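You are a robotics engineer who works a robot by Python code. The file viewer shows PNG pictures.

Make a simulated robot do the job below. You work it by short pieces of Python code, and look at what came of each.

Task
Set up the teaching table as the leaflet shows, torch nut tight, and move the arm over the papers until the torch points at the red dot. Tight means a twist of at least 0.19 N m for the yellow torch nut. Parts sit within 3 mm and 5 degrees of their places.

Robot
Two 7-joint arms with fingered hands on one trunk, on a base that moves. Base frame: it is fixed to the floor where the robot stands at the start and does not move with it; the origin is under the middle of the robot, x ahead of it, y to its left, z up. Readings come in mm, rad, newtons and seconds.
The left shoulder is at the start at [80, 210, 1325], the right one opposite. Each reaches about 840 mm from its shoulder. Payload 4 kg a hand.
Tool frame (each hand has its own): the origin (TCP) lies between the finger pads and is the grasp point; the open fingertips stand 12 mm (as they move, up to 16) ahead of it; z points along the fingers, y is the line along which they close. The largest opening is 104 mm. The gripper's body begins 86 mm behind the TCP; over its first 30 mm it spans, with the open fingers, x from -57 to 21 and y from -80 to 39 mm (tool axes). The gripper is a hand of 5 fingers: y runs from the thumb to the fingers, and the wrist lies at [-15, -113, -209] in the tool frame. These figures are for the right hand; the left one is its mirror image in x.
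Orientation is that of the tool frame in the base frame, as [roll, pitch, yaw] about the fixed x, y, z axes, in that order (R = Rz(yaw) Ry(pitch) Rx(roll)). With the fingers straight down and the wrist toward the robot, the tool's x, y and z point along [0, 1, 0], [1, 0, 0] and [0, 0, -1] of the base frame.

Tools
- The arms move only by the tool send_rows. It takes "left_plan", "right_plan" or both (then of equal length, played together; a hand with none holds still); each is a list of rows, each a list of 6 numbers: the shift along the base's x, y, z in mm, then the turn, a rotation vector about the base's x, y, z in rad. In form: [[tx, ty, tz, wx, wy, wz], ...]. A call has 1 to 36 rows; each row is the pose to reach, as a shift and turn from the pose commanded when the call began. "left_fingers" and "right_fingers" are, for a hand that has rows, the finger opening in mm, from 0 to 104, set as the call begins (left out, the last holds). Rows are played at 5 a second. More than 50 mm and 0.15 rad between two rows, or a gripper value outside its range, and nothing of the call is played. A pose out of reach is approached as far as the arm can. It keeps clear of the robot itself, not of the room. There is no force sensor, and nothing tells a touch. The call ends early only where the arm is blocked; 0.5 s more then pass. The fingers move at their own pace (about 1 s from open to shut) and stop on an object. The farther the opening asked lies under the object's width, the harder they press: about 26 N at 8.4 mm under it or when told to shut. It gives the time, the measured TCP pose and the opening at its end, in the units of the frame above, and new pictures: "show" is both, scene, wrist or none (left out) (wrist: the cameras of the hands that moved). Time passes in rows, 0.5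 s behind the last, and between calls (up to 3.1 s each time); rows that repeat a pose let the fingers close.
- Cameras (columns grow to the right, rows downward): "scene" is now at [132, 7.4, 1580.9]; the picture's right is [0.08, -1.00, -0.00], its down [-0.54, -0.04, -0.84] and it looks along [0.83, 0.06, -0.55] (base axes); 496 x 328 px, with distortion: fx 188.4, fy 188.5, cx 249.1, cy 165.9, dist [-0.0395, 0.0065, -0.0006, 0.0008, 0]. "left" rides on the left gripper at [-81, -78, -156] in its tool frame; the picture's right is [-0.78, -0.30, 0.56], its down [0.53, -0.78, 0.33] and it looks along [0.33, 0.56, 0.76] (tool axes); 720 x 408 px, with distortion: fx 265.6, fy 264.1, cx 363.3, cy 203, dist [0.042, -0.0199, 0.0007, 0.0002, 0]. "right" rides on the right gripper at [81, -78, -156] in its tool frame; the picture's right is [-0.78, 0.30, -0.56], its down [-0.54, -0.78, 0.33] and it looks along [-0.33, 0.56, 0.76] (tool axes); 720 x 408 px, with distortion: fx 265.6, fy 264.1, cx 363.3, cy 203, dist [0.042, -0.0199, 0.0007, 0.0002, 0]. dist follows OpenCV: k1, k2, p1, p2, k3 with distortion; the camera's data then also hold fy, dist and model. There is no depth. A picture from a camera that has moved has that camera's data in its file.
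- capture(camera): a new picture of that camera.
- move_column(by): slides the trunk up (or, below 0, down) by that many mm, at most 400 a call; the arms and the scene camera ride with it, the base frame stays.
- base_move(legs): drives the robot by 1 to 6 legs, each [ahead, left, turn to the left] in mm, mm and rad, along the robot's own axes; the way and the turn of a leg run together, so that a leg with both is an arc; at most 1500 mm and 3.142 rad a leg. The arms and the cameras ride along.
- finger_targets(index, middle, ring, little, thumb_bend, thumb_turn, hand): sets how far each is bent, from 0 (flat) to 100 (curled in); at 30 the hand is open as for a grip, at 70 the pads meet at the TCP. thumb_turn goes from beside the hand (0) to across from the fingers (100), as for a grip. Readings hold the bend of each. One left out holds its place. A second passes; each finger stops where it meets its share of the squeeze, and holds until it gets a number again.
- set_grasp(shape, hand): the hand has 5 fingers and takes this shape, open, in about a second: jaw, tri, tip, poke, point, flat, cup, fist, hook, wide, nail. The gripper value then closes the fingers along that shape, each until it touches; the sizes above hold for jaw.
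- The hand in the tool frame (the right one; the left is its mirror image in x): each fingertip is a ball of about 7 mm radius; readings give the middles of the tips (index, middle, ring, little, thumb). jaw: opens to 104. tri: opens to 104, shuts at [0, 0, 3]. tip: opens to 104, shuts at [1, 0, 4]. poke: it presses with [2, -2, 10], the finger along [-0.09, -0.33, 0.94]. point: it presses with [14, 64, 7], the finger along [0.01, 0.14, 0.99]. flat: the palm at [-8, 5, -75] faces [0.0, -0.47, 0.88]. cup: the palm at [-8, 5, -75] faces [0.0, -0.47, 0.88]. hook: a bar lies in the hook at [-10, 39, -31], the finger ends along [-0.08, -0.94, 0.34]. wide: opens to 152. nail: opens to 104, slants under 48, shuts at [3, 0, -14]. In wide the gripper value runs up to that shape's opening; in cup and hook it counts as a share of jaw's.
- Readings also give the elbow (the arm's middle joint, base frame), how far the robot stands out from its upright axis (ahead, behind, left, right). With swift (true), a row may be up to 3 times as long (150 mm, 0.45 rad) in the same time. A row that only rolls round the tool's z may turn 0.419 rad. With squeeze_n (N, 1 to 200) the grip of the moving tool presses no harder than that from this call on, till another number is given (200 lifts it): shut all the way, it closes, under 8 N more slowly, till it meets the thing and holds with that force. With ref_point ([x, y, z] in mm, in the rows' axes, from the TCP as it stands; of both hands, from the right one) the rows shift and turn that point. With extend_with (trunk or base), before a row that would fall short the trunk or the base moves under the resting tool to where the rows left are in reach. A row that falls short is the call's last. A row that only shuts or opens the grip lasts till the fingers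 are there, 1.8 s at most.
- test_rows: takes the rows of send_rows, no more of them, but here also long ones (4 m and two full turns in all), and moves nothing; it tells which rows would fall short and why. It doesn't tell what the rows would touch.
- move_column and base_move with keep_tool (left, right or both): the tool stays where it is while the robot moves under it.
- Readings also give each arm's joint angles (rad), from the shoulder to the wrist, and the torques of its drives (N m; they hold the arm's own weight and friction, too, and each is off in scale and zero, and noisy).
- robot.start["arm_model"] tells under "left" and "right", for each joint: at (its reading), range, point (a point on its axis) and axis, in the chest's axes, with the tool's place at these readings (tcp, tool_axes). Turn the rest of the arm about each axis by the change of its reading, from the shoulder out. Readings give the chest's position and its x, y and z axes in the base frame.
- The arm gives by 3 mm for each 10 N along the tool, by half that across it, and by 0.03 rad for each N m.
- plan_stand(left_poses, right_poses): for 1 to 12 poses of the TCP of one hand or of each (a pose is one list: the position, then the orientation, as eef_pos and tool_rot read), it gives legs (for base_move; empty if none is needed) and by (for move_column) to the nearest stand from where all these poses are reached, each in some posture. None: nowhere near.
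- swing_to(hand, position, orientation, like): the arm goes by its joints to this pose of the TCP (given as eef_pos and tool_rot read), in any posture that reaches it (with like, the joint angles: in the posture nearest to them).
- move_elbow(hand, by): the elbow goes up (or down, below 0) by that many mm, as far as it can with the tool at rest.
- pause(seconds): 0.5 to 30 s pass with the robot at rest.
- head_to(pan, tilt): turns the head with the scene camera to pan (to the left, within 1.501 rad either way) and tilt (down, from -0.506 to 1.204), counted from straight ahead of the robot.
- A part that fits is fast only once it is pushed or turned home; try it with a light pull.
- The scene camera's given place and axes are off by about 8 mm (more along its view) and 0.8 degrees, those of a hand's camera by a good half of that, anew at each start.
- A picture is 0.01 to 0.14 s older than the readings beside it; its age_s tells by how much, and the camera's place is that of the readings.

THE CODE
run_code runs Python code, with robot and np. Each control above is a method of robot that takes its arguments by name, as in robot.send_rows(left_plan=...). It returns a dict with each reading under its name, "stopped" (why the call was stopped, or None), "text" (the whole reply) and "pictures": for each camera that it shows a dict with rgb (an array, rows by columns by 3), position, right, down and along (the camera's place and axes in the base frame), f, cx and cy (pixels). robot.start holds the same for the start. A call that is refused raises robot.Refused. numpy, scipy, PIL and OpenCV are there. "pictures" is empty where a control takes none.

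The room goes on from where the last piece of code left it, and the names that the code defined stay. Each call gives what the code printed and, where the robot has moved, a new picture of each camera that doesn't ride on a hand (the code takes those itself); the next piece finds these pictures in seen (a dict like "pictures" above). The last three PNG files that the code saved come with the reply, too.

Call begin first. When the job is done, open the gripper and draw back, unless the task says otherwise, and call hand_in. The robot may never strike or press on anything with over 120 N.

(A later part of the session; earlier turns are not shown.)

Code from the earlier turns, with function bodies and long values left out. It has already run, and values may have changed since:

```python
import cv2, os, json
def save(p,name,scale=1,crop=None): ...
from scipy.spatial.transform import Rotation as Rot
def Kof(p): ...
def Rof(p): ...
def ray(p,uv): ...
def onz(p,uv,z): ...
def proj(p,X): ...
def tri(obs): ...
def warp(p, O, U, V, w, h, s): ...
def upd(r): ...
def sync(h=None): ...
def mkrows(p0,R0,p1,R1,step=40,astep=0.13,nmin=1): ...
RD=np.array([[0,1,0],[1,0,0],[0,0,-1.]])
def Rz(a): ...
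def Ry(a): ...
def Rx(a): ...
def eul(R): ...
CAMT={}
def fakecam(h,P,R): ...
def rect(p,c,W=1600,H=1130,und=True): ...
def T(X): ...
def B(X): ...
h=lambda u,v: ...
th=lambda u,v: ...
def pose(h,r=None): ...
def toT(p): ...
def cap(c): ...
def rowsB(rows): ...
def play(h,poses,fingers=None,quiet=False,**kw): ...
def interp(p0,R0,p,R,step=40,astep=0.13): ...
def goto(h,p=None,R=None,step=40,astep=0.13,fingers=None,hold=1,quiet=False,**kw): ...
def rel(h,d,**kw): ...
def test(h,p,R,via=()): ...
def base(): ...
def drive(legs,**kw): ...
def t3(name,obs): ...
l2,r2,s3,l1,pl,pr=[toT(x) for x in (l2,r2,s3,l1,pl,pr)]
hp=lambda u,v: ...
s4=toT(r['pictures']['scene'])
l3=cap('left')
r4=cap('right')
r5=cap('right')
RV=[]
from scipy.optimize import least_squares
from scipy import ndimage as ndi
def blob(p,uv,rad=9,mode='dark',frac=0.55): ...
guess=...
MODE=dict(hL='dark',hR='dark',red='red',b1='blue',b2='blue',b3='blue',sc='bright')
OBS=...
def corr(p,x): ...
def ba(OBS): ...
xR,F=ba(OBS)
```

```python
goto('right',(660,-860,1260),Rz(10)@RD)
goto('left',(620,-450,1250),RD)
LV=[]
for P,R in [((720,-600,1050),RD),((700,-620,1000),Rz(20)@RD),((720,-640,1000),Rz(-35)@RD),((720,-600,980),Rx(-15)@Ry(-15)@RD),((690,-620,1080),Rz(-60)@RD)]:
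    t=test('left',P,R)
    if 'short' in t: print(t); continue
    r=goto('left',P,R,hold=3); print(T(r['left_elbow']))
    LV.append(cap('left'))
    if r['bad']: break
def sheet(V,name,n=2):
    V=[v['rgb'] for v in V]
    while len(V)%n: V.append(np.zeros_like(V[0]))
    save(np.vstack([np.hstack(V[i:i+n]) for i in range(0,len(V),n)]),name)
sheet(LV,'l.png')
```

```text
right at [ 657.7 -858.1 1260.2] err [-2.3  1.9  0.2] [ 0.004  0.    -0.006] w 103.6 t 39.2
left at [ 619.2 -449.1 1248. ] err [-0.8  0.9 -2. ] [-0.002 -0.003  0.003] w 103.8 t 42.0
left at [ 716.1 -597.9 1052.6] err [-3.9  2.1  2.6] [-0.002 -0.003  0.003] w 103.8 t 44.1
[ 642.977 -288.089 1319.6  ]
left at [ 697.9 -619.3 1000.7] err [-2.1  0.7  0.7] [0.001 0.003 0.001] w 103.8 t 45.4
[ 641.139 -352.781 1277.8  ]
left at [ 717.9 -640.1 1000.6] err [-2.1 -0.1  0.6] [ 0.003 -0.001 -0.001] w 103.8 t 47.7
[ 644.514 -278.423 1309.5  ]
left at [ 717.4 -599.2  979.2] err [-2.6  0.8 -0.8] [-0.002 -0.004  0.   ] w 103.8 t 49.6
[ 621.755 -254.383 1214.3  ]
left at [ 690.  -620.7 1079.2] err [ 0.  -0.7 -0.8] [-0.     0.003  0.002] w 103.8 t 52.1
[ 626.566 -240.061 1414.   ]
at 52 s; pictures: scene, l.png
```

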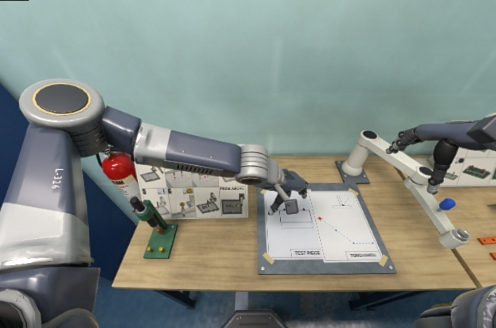

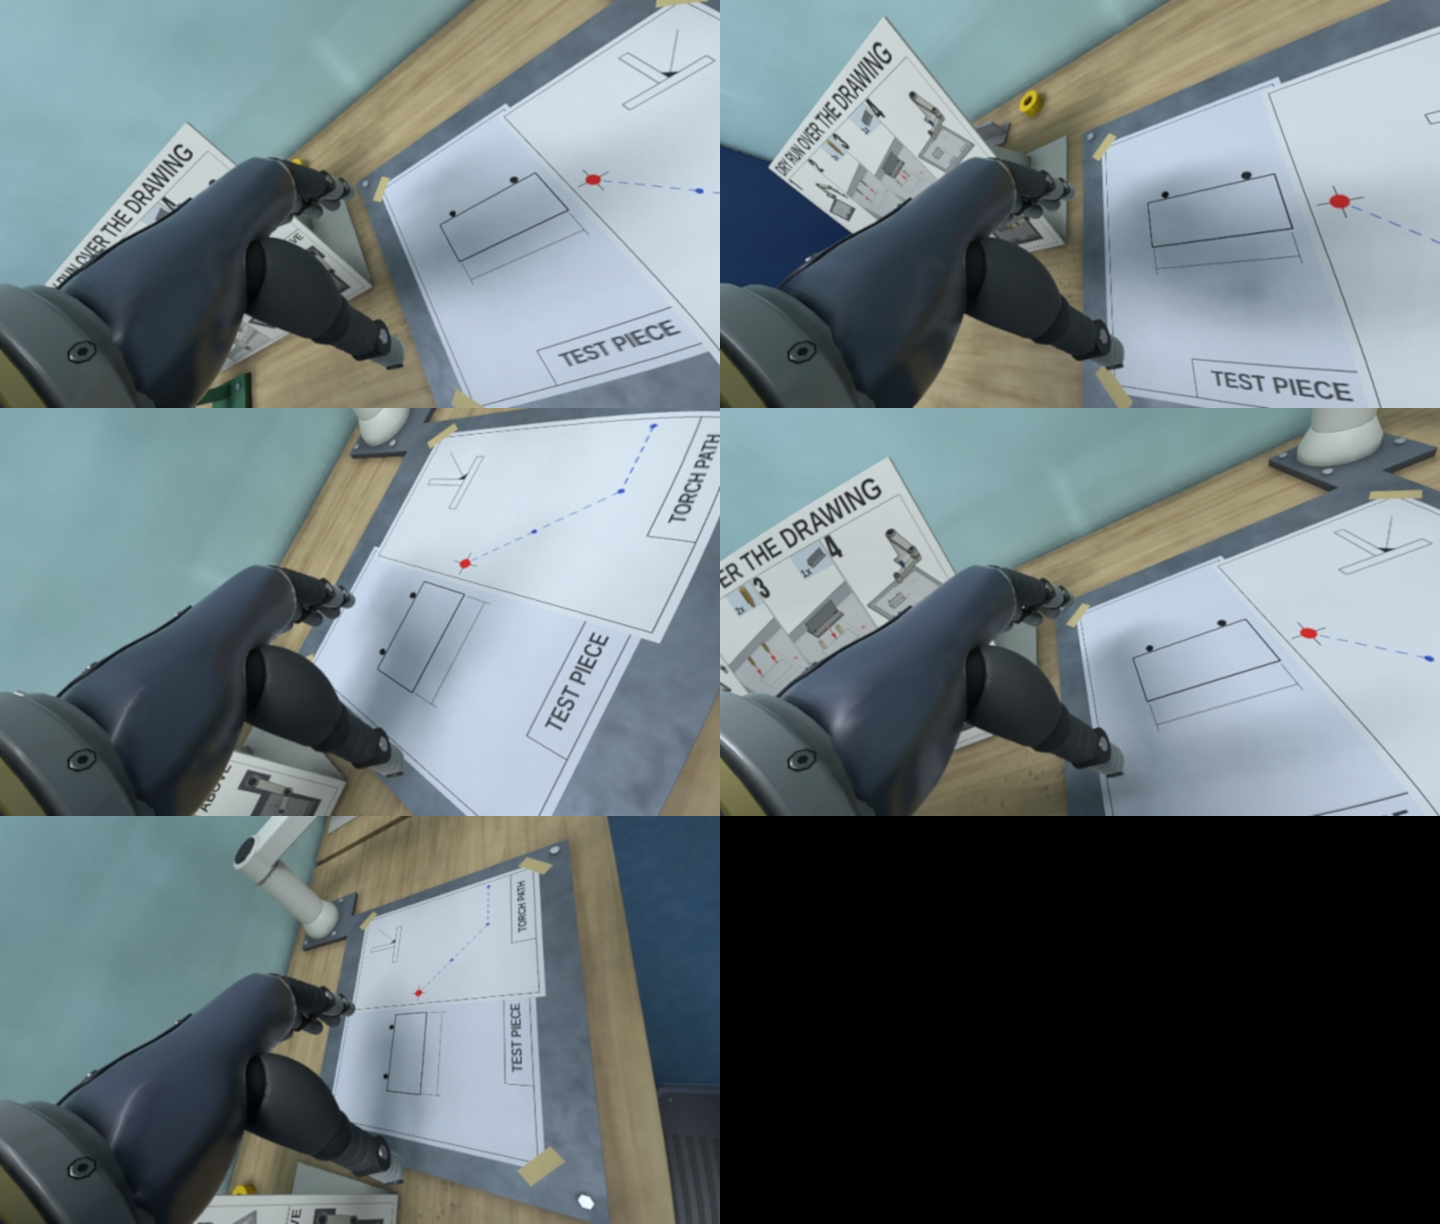

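```python
guess=[dict(hL=(452,213),hR=(514,180),red=(593,179),b1=(699,190),sc=(366,184)),
dict(hL=(445,195),hR=(526,175),red=(619,201),sc=(370,136)),
dict(hL=(382,244),hR=(413,187),red=(465,156),b1=(534,123),b2=(621,83)),
dict(hL=(429,240),hR=(501,215),red=(589,225),b1=(709,251)),
dict(hL=(385,260),hR=(391,211),red=(418,177),b1=(451,144),b2=(487,108))]
OL=[]
for v,g in zip(LV,guess):
    for k,uv in g.items(): OL.append((v,k,blob(v,uv,(14 if k=='red' else 9) if k in('hL','hR','red') else 5,MODE[k],0.6)))
xL,FL=ba(OL); print(FL)
NOM={'left':(np.array([-81,-78,-156.]),None),'right':(np.array([81,-78,-156.]),None)}
MT={}
for hnd,V in(('left',LV),('right',RV+[r4,r5])):
    ts=[v['tcp'][1].T@(v['position']-v['tcp'][0]) for v in V]; Rs=Rot.from_matrix([v['tcp'][1].T@Rof(v) for v in V])
    MT[hnd]=(np.mean(ts,0),Rs.mean().as_matrix()); print(MT[hnd][0],np.std(ts,0))
    for v in V: v['hand']=hnd
def blend(v,w):
    P,R=v['tcp']; t,Rc=MT[v['hand']]; q=dict(v); q['position']=(1-w)*v['position']+w*(P+R@t)
    Rm=Rof(v); Rm=Rm@Rot.from_rotvec(w*Rot.from_matrix(Rm.T@R@Rc).as_rotvec()).as_matrix(); q['right'],q['down'],q['along']=Rm.T; return q
def ba2(OB,w):
    OB=[(blend(v,w),k,uv) for v,k,uv in OB]
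    ks=sorted({k for _,k,_ in OB}); X0=np.array([F[k] for k in ks])
    def f(x):
        X=x[12:].reshape(-1,3); 
        return np.r_[np.concatenate([proj(corr(v,x[:6] if v['hand']=='left' else x[6:12]),X[ks.index(k)])[0]-uv for v,k,uv in OB]),x[:3]/8,x[3:6]/.016,x[6:9]/8,x[9:12]/.016]
    s=least_squares(f,np.r_[np.zeros(12),X0.ravel()],x_scale=np.r_[1,1,1,.003,.003,.003,1,1,1,.003,.003,.003,np.ones(X0.size)])
    print(w,'rms',np.sqrt(np.mean(s.fun[:-12]**2)),s.x[:3],s.x[3:6]*1000,s.x[6:9],s.x[9:12]*1000)
    return s.x[:6],s.x[6:12],dict(zip(ks,s.x[12:].reshape(-1,3)))
for w in(0,.5,1): print(ba2(OL+OBS,w)[2])
```

```text
rms 0.2901103179427063 before 1.1981153591503557
[2.757 0.979 4.836] [ 6.671  1.733 -4.643]
[ 0.4 -0.4  0.4 -0.5  0.5 -0.5  0.2 -0.1 -0.1 -0.4  0.1  0.5 -0.1  0.4 -0.3  0.1  0.   0.4  0.1  0.   0.3  0.1  0.4  0.2  0.3  0.6 -0.   0.1 -0.3
 -0.  -0.3  0.  -0.3 -0.1 -0.1 -0.4 -0.5  0.1 -0.5  0.  -0.2  0.   0.   0.1  0.  -0.3]
{'b1': array([ 693.806, -830.318,  873.309]), 'b2': array([ 643.408, -879.463,  874.327]), 'hL': array([ 788.198, -647.213,  871.607]), 'hR': array([ 787.246, -726.973,  871.432]), 'red': array([ 745.228, -782.551,  871.248]), 'sc': array([ 912.574, -551.17 ,  875.435])}
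[ -81.16   -76.963 -155.549] [0.826 0.809 0.914]
[  80.677  -76.471 -156.592] [0.779 0.7   0.832]
0 rms 0.4032709745311038 [ 2.429 -1.392  1.875] [ 3.862 -2.054 -6.627] [-1.542 -1.246  2.703] [  5.775 -10.11    3.59 ]
{'b1': array([ 695.696, -833.733,  871.983]), 'b2': array([ 644.714, -883.606,  872.95 ]), 'hL': array([ 789.558, -647.423,  872.889]), 'hR': array([ 788.797, -727.778,  872.544]), 'red': array([ 746.657, -783.844,  872.289]), 'sc': array([ 911.687, -551.912,  880.427])}
0.5 rms 0.23912498647896496 [ 3.024 -3.988  3.712] [-2.352 -1.045 -1.954] [-3.118 -2.966  4.5  ] [-0.008 -7.321  1.207]
{'b1': array([ 696.148, -833.628,  871.199]), 'b2': array([ 645.262, -882.797,  872.328]), 'hL': array([ 789.932, -648.046,  871.873]), 'hR': array([ 789.124, -728.129,  871.444]), 'red': array([ 747.015, -783.987,  871.349]), 'sc': array([ 912.563, -552.385,  877.767])}
1 rms 0.3833931441521091 [ 3.581 -6.655  5.525] [-8.723  0.02   2.874] [-4.682 -4.726  6.267] [-5.874 -4.489 -1.201]
{'b1': array([ 696.595, -833.528,  870.442]), 'b2': array([ 645.808, -881.975,  871.776]), 'hL': array([ 790.312, -648.66 ,  870.894]), 'hR': array([ 789.469, -728.479,  870.353]), 'red': array([ 747.381, -784.134,  870.425]), 'sc': array([ 913.436, -552.867,  875.133])}
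at 52 s; pictures: none, as the robot has not moved
```

```python
xL,xR,F=ba2(OL+OBS,.5); XC={'left':xL,'right':xR}
def fix(v,hnd):
    v=dict(v); v['hand']=hnd; q=corr(blend(v,.5),XC[hnd])
    # best estimate of the tool pose
    b=blend(v,.5); t,Rc=MT[hnd]; R=Rof(b)@Rc.T; q['tool']=(b['position']-R@t,R); return q
def cap(c):
    r=robot.capture(camera=c); q=toT(r['pictures'][c])
    if c!='scene': q['tcp']=pose(c); q=fix(q,c)
    return q
def fakecam(h,P,R):
    p=dict(pl if h=='left' else pr); t,Rc=MT[h]; p['position']=np.array(P)+R@t; Rc=R@Rc
    p['right'],p['down'],p['along']=Rc.T; return corr(p,XC[h])
LTL,LBL,LBR=np.array([892,-75,1131.]),np.array([745,-78,877.]),np.array([750,-494,873.])
def lf(u,v): return LTL+u*(LBR-LBL)+v*(LBL-LTL)
LN=np.cross(LBR-LBL,LTL-LBL); LN/=np.linalg.norm(LN); print(LN)
for P,R in [((745,-310,1030),Rz(15)@Ry(-15)@RD),((740,-310,1040),Rz(25)@Ry(-10)@RD),((700,-330,960),Rz(15)@Ry(-10)@RD)]:
    c=fakecam('left',P,R); print(c['position'],proj(c,[lf(.62,.36),lf(.86,.8),lf(.62,.78)]).round().tolist(),np.linalg.norm(c['position']-lf(.62,.36)),[round((np.array(P)+R@np.array(q)-LTL)@LN) for q in[(0,20,10),(40,45,-20),(0,50,-50)]],test('left',P,R))
```

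```text
0.5 rms 0.23912498647896496 [ 3.024 -3.988  3.712] [-2.352 -1.045 -1.954] [-3.118 -2.966  4.5  ] [-0.008 -7.321  1.207]
[-0.865 -0.015  0.501]
[ 660.925 -419.902 1158.355] [[385.0, 146.0], [580.0, 236.0], [449.0, 260.0]] 234.3932432474294 [60, 72, 81] every row is in reach
left 
[ 686.803 -427.928 1177.424] [[405.0, 139.0], [590.0, 250.0], [455.0, 254.0]] 229.47906351841823 [69, 85, 86] every row is in reach
left 
[ 627.134 -436.899 1097.424] [[309.0, 58.0], [504.0, 144.0], [386.0, 186.0]] 245.91550661847026 [63, 72, 79] every row is in reach
left
at 52 s; pictures: scene
```

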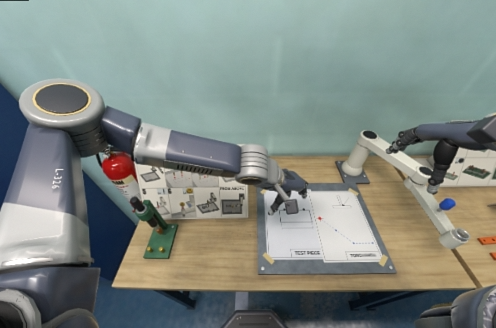

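```python
r=goto('left',(690,-480,1120),Rz(10)@RD,fingers=4); print(T(r['left_elbow']))
r=goto('left',(745,-330,1050),Rz(20)@Ry(-12)@RD); print(T(r['left_elbow']))
l5=cap('left'); save(l5,'l.png',2)
im=warp(l5,lf(.25,0),(LBR-LBL)/np.linalg.norm(LBR-LBL),(LBL-LTL)/np.linalg.norm(LBL-LTL),320,295,5); save(im,'leaf.png')
```

```text
left at [ 688.1 -480.  1117.6] err [-1.9 -0.  -2.4] [-0.002  0.002 -0.   ] w 28.0 t 54.8
[ 610.801 -198.594 1421.5  ]
left at [ 742.5 -329.  1052.9] err [-2.5  1.   2.9] [-0.002  0.    -0.001] w 4.6 t 56.6
[ 564.862 -112.181 1395.2  ]
at 57 s; pictures: scene, l.png, leaf.png
```

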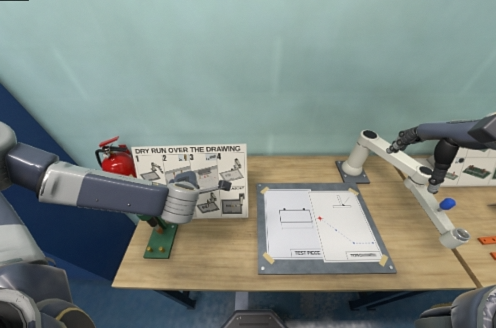

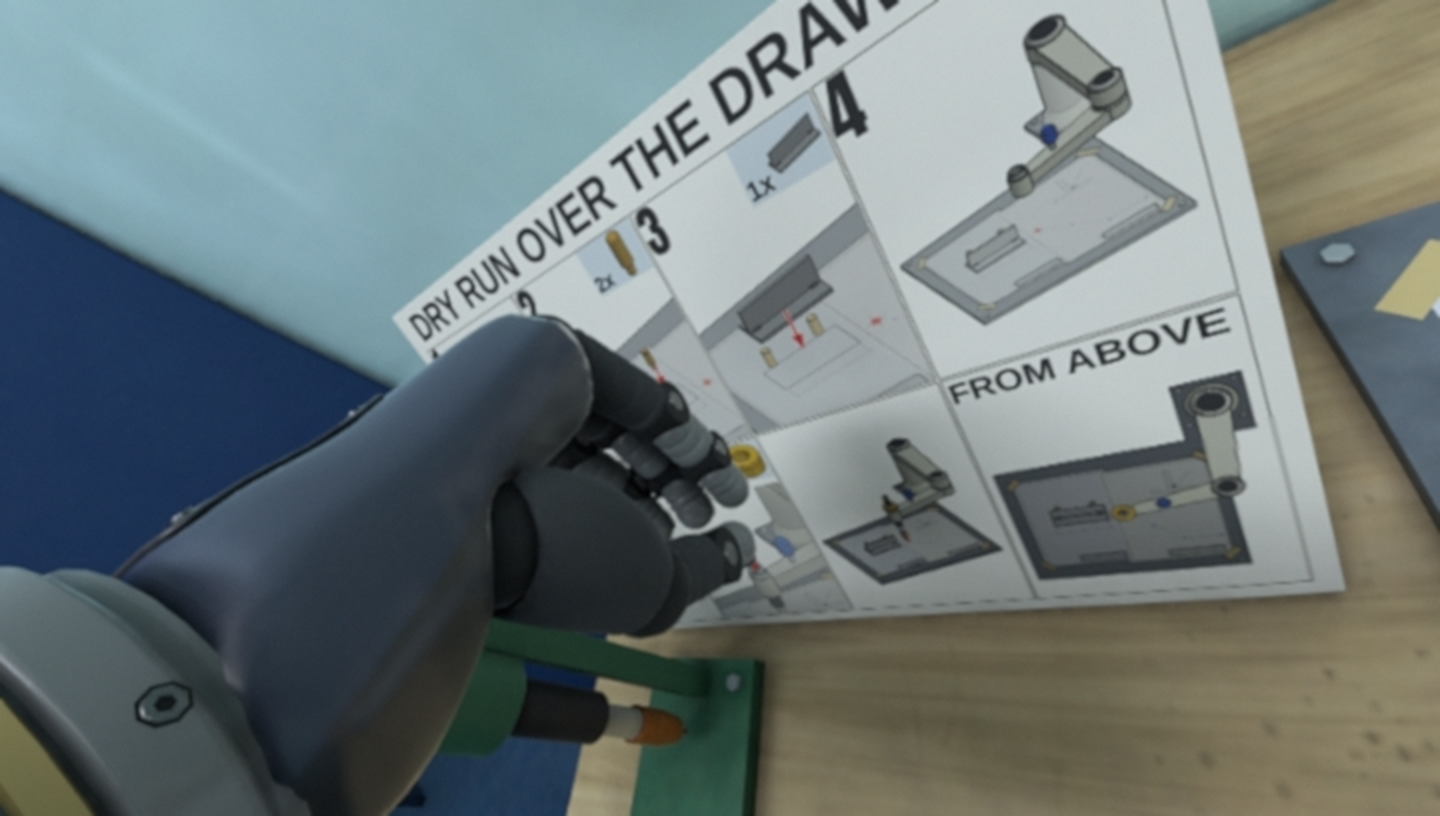

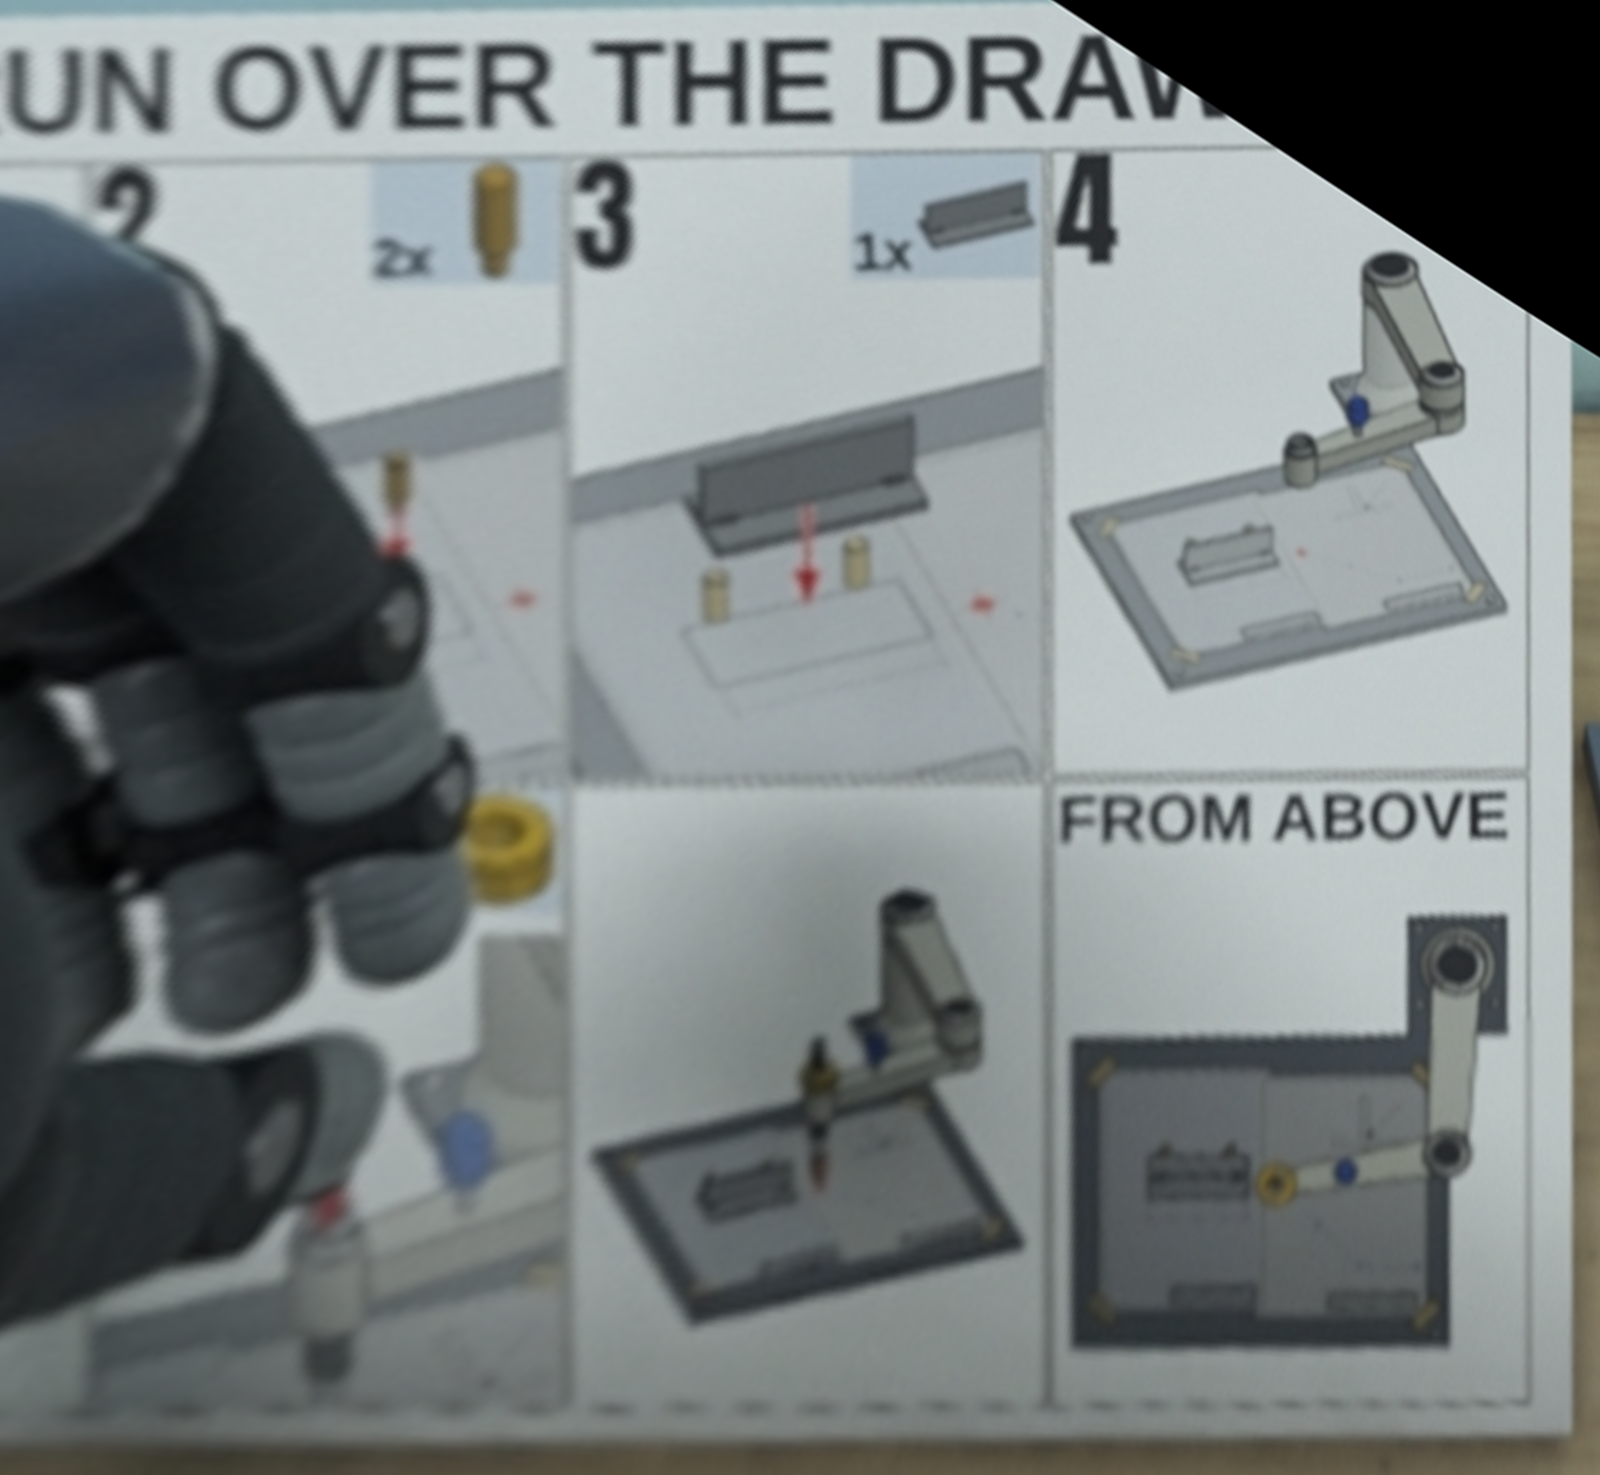

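```python
goto('left',(680,-340,1250),RD)
r=goto('left',(620,-60,1330),RD); print(T(r['left_elbow']))
drive([[-50,130,0]])
PV=[]
for P,R in [((640,-500,1200),Rz(20)@RD),((640,-350,1020),Rz(20)@RD),((590,-300,980),Rz(50)@RD)]:
    t=test('right',P,R)
    if 'short' in t: print(t); break
    r=goto('right',P,R,hold=3); print(T(r['right_elbow']))
    PV.append(cap('right'))
    if r['bad']: break
save(PV[1],'r1.png',2);save(PV[2],'r2.png',2)
```

```text
left at [ 679.4 -338.  1250. ] err [-0.6  2.   0. ] [-0.002  0.004 -0.003] w 4.6 t 58.8
left at [ 620.8  -57.6 1331. ] err [0.8 2.4 1. ] [ 0.     0.004 -0.001] w 4.6 t 61.7
[ 310.54    -7.722 1315.   ]
base (array([ 214.5, -382.9]), np.float64(0.4), 1327.3)
right at [ 641.1 -498.7 1198.1] err [ 1.1  1.3 -1.9] [-0.001 -0.001  0.002] w 103.6 t 65.7
[ 465.361 -840.347 1375.7  ]
right at [ 639.1 -350.7 1015.6] err [-0.9 -0.7 -4.4] [-0.001 -0.001  0.002] w 103.6 t 67.6
[ 575.023 -694.478 1279.9  ]
right at [ 589.1 -301.7  978.1] err [-0.9 -1.7 -1.9] [ 0.    -0.    -0.002] w 103.6 t 69.5
[ 581.616 -681.525 1275.6  ]
at 69 s; pictures: scene, r1.png, r2.png
```

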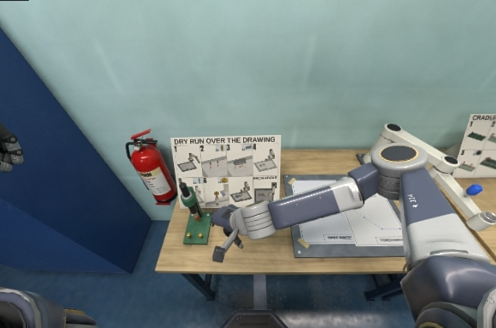

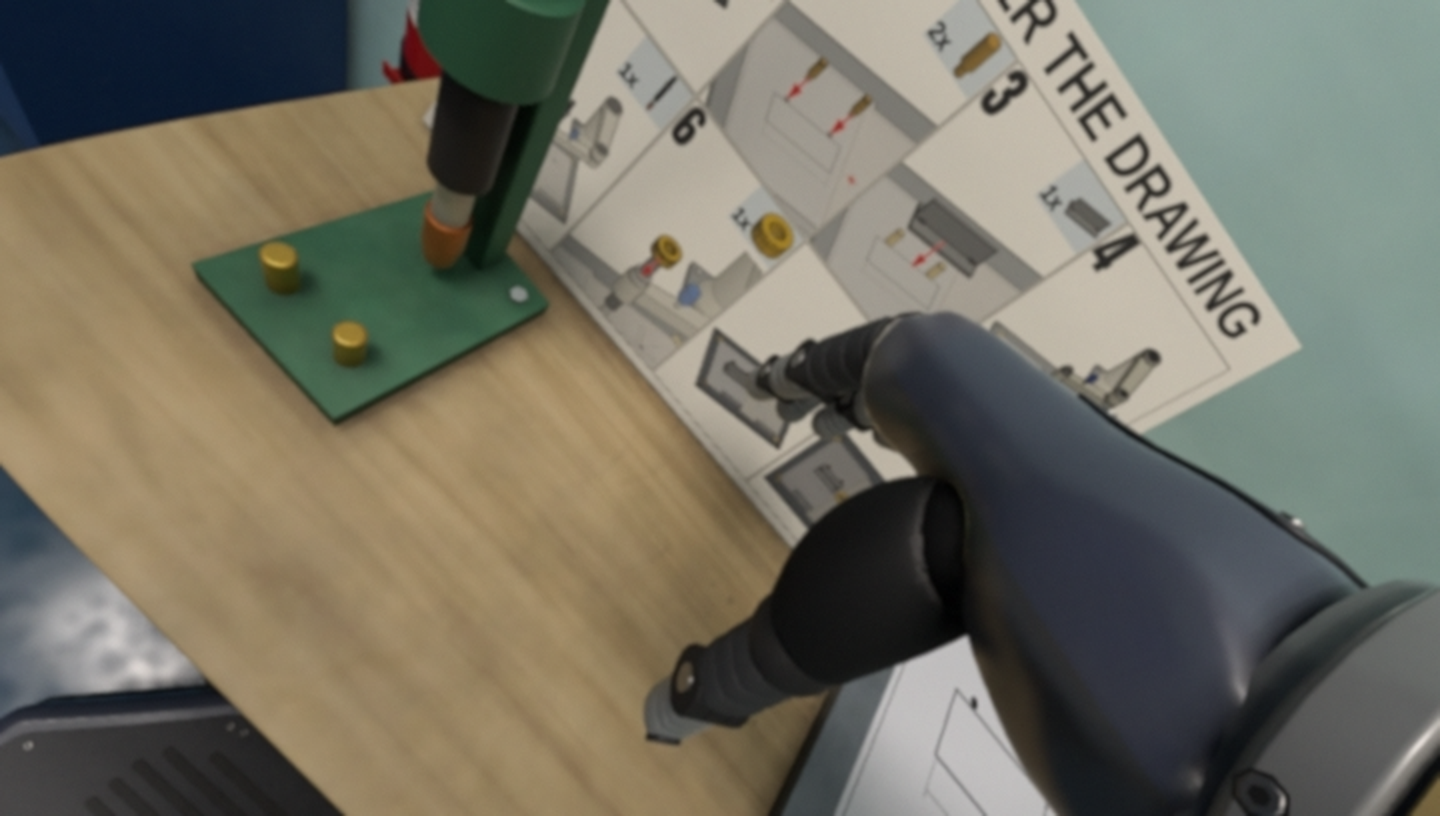

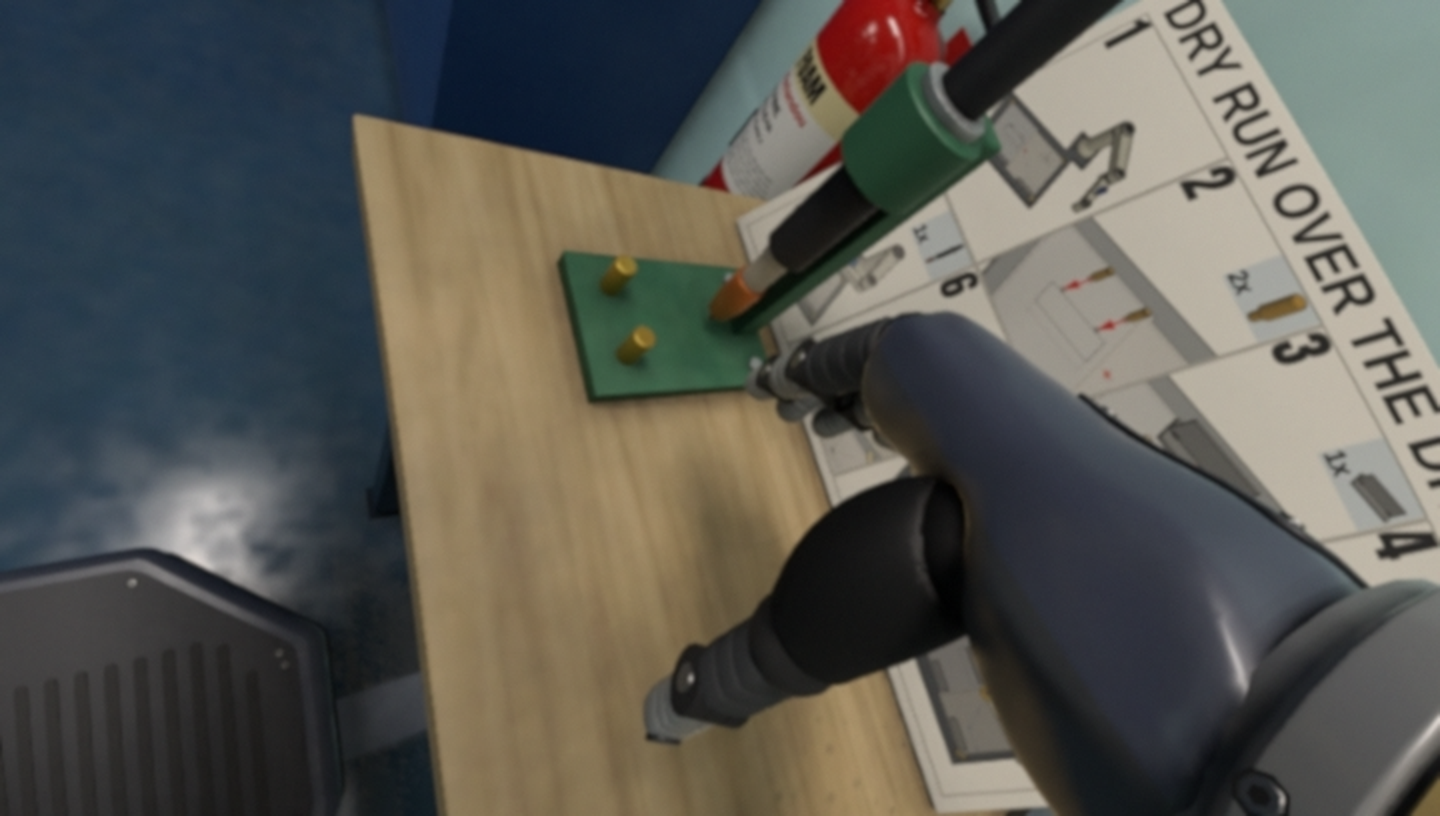

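```python
a,b=PV[1],PV[2]
pinL=t3('pinL top',[(a,hp(279,254)),(b,hp(625,266))])
pinR=t3('pinR top',[(a,hp(350,334)),(b,hp(644,337))])
t3('plate FL',[(a,hp(193,266)),(b,hp(563,252))])
t3('plate FR',[(a,hp(337,418)),(b,hp(592,399))])
t3('table FL',[(s4,th(441,480)),(b,hp(356,114))])
t3('torch tip',[(a,hp(441,264)),(b,hp(716,317))])
l3f=fix(l3,'left')
t3('torch top',[(l3f,hp(865,535)),(s4,th(467,218))])
def crop(v,X,w=60,s=8,marks=()):
    uv=proj(v,X)[0]; x0,y0=int(uv[0]-w),int(uv[1]-w)
    M=np.array([[s,0,(-x0+.5)*s-.5],[0,s,(-y0+.5)*s-.5]],float)
    im=cv2.warpAffine(v['rgb'],M,(2*w*s,2*w*s),flags=cv2.INTER_CUBIC)
    for m in marks:
        q=proj(v,m)@M[:,:2].T+M[:,2]
        if len(q)==1: cv2.drawMarker(im,tuple(int(round(x)) for x in q[0]),(255,0,255),cv2.MARKER_CROSS,14,1)
        else: cv2.polylines(im,[np.round(q*16).astype(np.int32)],False,(255,0,255),1,cv2.LINE_AA,4)
    return im
def circ(c,r,R=np.eye(3)):
    t=np.linspace(0,2*np.pi,49); return np.array(c,float)+np.stack([r*np.cos(t),r*np.sin(t),0*t],1)@R.T
mk=[circ(p,6) for p in(pinL,pinR)]+[circ(p-[0,0,22],6) for p in(pinL,pinR)]
save(np.hstack([crop(v,(pinL+pinR)/2,45,8,mk) for v in(a,b)]),'c.png')
```

```text
pinL top [ 622.8 -149.9  897.7] [1.12, 1.12]
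pinR top [ 620.8 -195.6  901.1] [0.83, 0.83]
plate FL [ 599.  -130.1  875.8] [0.58, 0.58]
plate FR [ 601.5 -215.   862.2] [1.05, 1.05]
table FL [509.1 -67.5 878.7] [1.7, 1.7]
torch tip [ 682.  -177.6  890.6] [0.76, 0.76]
torch top [ 683.5 -177.7 1118.5] [2.15, 2.15]
at 69 s; pictures: c.png
```

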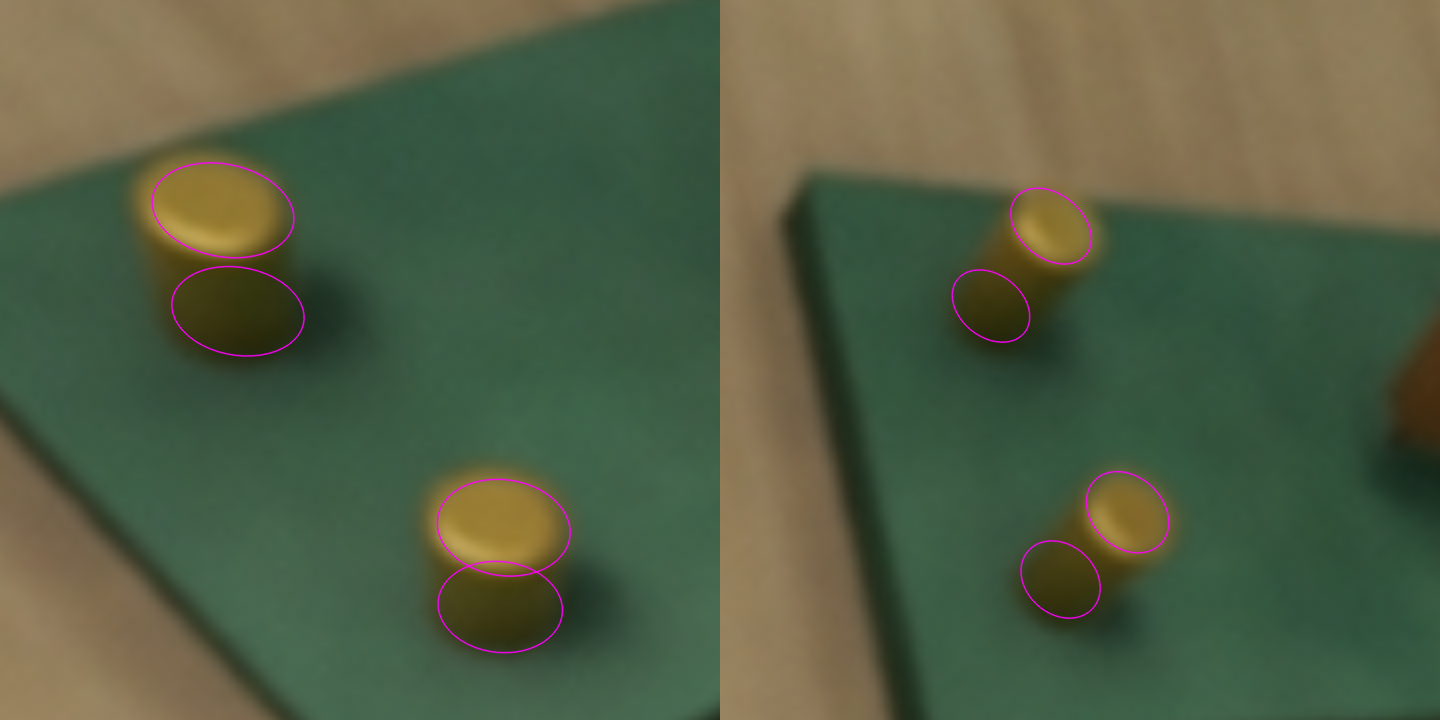

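```python
goto('right',(570,-300,980),Rz(80)@RD)
ims=[]
for sh in('tip','tri'):
    r=upd(robot.set_grasp(shape=sh,hand='right')); print(sh,r['right_fingertips'])
    for w in(30,13,4):
        r=goto('right',fingers=w,hold=4,quiet=True); print(w,r['right_grip_width'],r['right_fingertips'],r['right_bend'])
        if w==13: ims.append(cap('right'))
save(ims[0],'r1.png',2);save(ims[1],'r2.png',2)
```

```text
right at [ 571.  -300.2  979. ] err [ 1.  -0.2 -1. ] [0.007 0.001 0.004] w 103.6 t 71.1
tip [[-0.3, 57.4, 1.3], [-9.4, -2.3, -43.3], [-25.2, -6.9, -51.8], [-36.1, -8.6, -54.4], [0.4, -59.0, 1.3]]
30 30.3 [[-0.3, 22.3, 3.9], [-8.3, -3.6, -48.2], [-25.7, -7.0, -55.5], [-36.5, -8.0, -61.8], [-0.5, -23.1, 2.9]] [58.0, 93.0, 95.0, 96.0, 58.0, 100.0]
13 11.3 [[-0.1, 13.2, 4.1], [-8.3, -3.6, -48.2], [-25.7, -7.0, -55.5], [-36.5, -8.0, -61.8], [-0.6, -14.4, 2.8]] [64.0, 93.0, 95.0, 96.0, 66.0, 100.0]
4 2.4 [[1.3, 8.6, 4.6], [-8.9, -3.2, -48.8], [-23.8, -6.4, -55.5], [-36.5, -8.0, -61.8], [-0.4, -9.1, 2.9]] [67.0, 94.0, 95.0, 96.0, 69.0, 100.0]
tri [[8.2, 57.3, 3.6], [-8.6, 53.2, 4.6], [-24.3, -6.9, -55.1], [-36.5, -8.0, -61.8], [-0.5, -58.2, 1.7]]
30 28.0 [[8.8, 22.3, 4.5], [-7.9, 22.6, 3.9], [-25.2, -6.7, -55.1], [-36.5, -8.0, -61.8], [0.0, -23.0, 2.6]] [58.0, 58.0, 95.0, 96.0, 59.0, 100.0]
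13 14.2 [[9.7, 13.9, 4.0], [-9.1, 13.8, 3.3], [-25.2, -6.7, -55.1], [-36.5, -8.0, -61.8], [-0.5, -13.9, 2.5]] [65.0, 65.0, 95.0, 96.0, 64.0, 100.0]
4 3.0 [[9.4, 9.3, 3.6], [-8.6, 9.3, 3.6], [-25.2, -6.7, -55.1], [-36.5, -8.0, -61.8], [-0.6, -9.4, 2.8]] [69.0, 68.0, 95.0, 96.0, 69.0, 100.0]
at 85 s; pictures: scene, r1.png, r2.png
```

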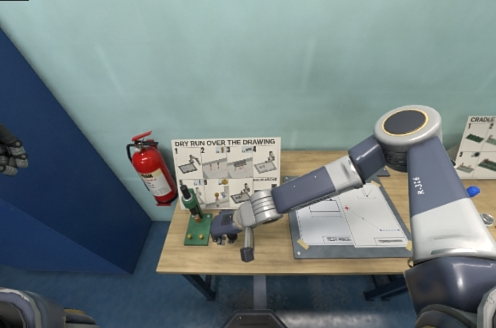

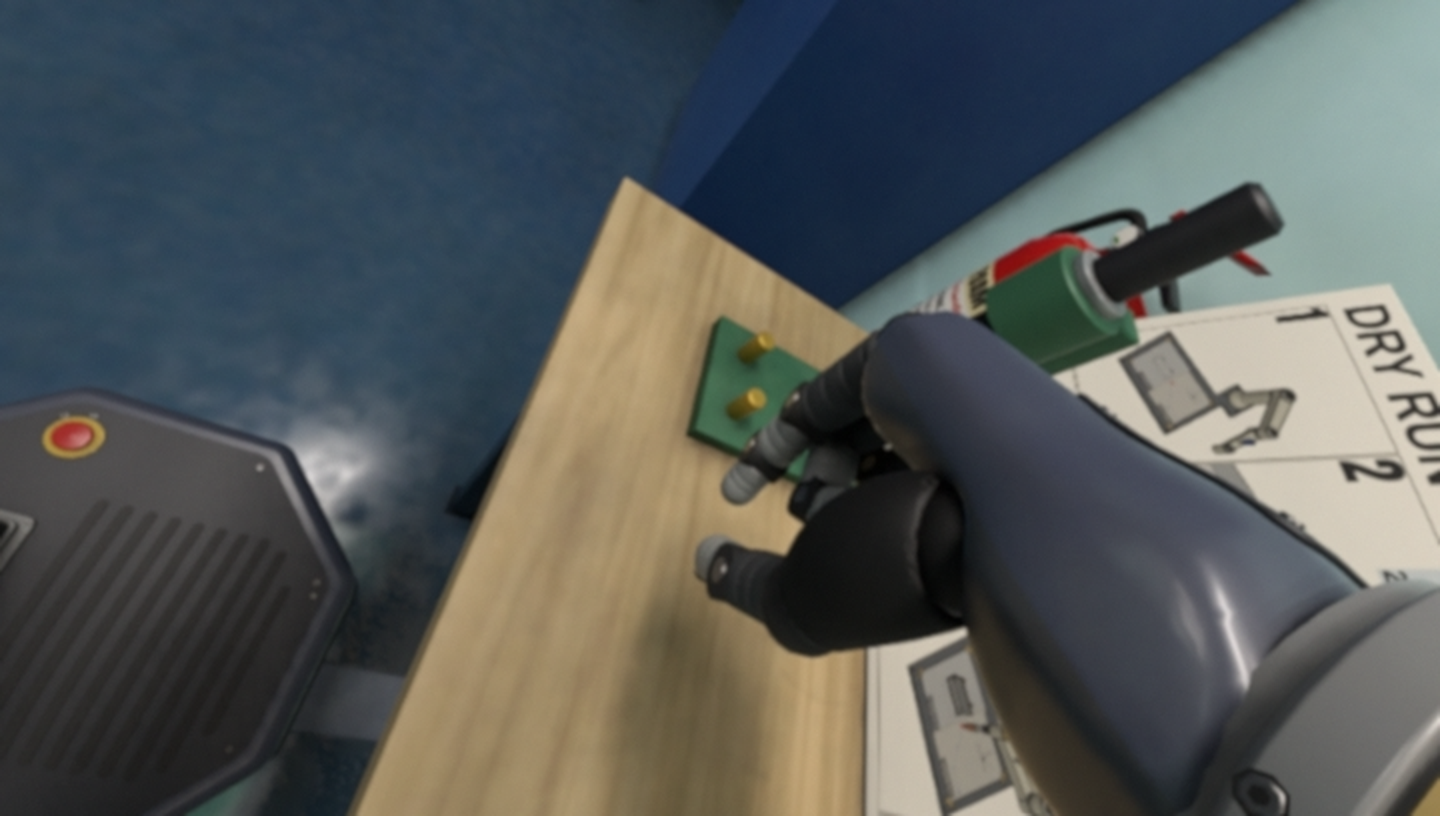

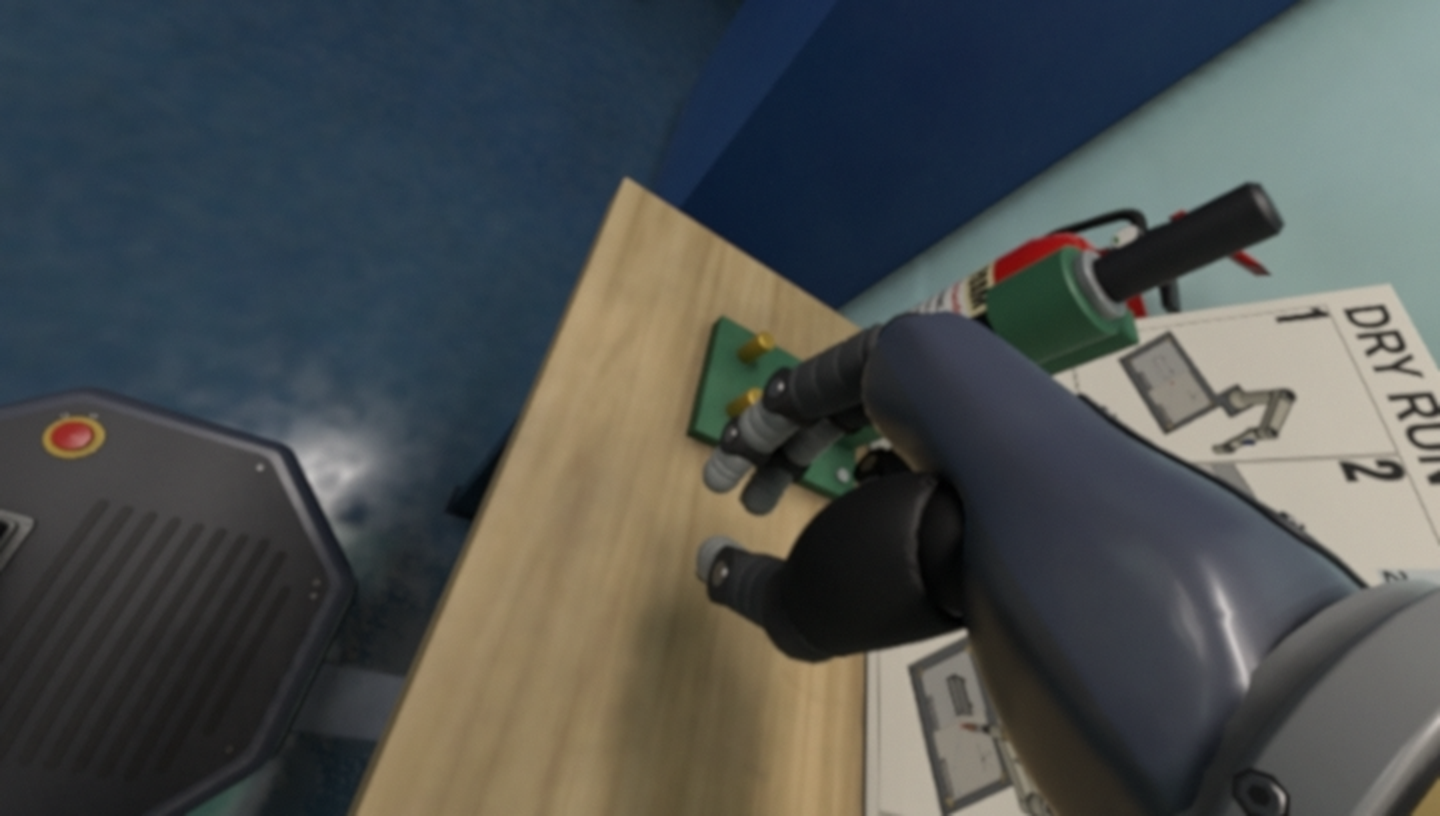

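```python
goto('right',fingers=40,hold=3,quiet=True)
PV2=[PV[1],PV[2],ims[0]]
for P,R in [((570,-260,930),Rz(70)@RD),((545,-225,960),Rz(10)@RD),((540,-200,930),Rz(35)@RD)]:
    t=test('right',P,R)
    if 'short' in t: print(t); continue
    r=goto('right',P,R,hold=3,step=25); print(T(r['right_elbow']))
    PV2.append(cap('right'))
    if r['bad']: break
res={}
for n,p in(('L',pinL),('R',pinR)):
    ob=[(v,blob(v,proj(v,p)[0],14,'yellow',.7)) for v in PV2]
    res[n]=t3(n,ob)
mk=[circ(p,6.5) for p in res.values()]+[circ(p-[0,0,25],6.5) for p in res.values()]
cs=[crop(v,(pinL+pinR)/2-[0,0,10],50,5,mk) for v in PV2]
save(np.vstack([np.hstack(cs[:3]),np.hstack(cs[3:6])]),'c.png')
```

```text
right at [ 569.1 -261.5  929.2] err [-0.9 -1.5 -0.8] [ 0.001 -0.     0.002] w 36.9 t 88.2
[ 586.656 -642.74  1265.5  ]
right at [ 544.2 -227.   958.9] err [-0.8 -2.  -1.1] [0.004 0.004 0.004] w 36.9 t 90.7
[ 547.712 -542.033 1178.1  ]
right at [ 541.3 -201.4  928.7] err [ 1.3 -1.4 -1.3] [ 0.003 -0.002  0.   ] w 36.9 t 92.4
[ 556.678 -562.986 1188.   ]
L [ 622.  -150.1  898.2] [0.84, 1.0, 0.32, 0.86, 0.59, 0.36]
R [ 615.6 -201.2  908.3] [3.75, 0.9, 0.8, 3.4, 8.98, 10.38]
at 92 s; pictures: scene, c.png
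```

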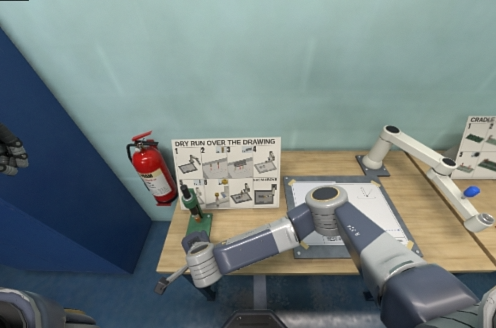

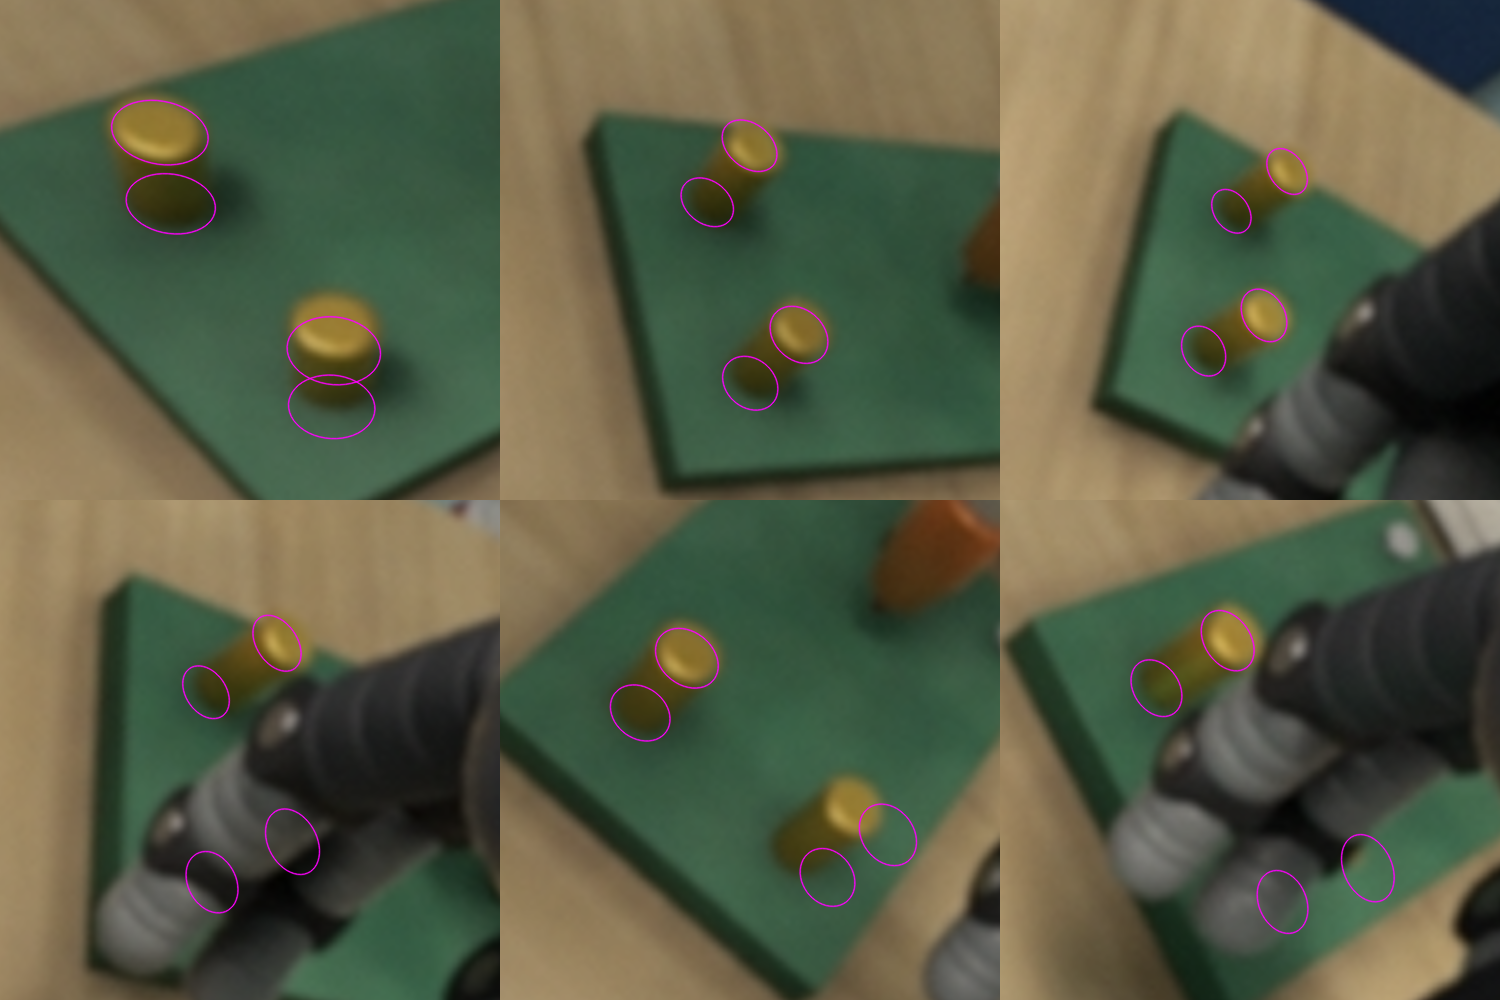

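```python
pinL=res['L']
pinR=t3('R',[(v,blob(v,proj(v,pinR)[0],14,'yellow',.7)) for v in [PV2[i] for i in(0,1,2,4)]])
TC=np.array([682.5,-177,0])
mk=[circ(TC+[0,0,z],r_) for z,r_ in[(1118,11),(1052,18),(1046,24),(1005,24),(945,13),(888,3)]]
cs=[crop(v,TC+[0,0,1010],130,3,mk) for v in (PV2[1],PV2[2])]
save(np.hstack(cs),'c.png')
RP=Rz(85)@Rx(-22)@RD   # lean toward the index side
print(RP, RP@np.array([-15,-113,-209]), RP@np.array([81,-78,-156]))
GP=np.array([0,0,3.3])
print(test('right',np.r_[pinR[:2],930],RP),test('right',np.r_[pinL[:2],888],RP))
for yaw in(85,45,20,0): print(yaw,test('right',(790,-648,890),Rz(yaw)@Rx(-22)@RD),test('right',(790,-728,890),Rz(yaw)@Rx(-22)@RD))
```

```text
R [ 621.8 -194.2  897.2] [1.0, 0.99, 0.15, 0.49]
[[-0.924  0.087  0.373]
 [ 0.081  0.996 -0.033]
 [-0.375  0.    -0.927]] [ -73.989 -106.958  199.401] [-139.831  -66.064  114.298]
every row is in reach
right  every row is in reach
right 
85 every row is in reach
right  every row is in reach
right 
45 every row is in reach
right  every row is in reach
right 
20 every row is in reach
right  every row is in reach
right 
0 every row is in reach
right  every row is in reach
right
at 92 s; pictures: scene, c.png
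```

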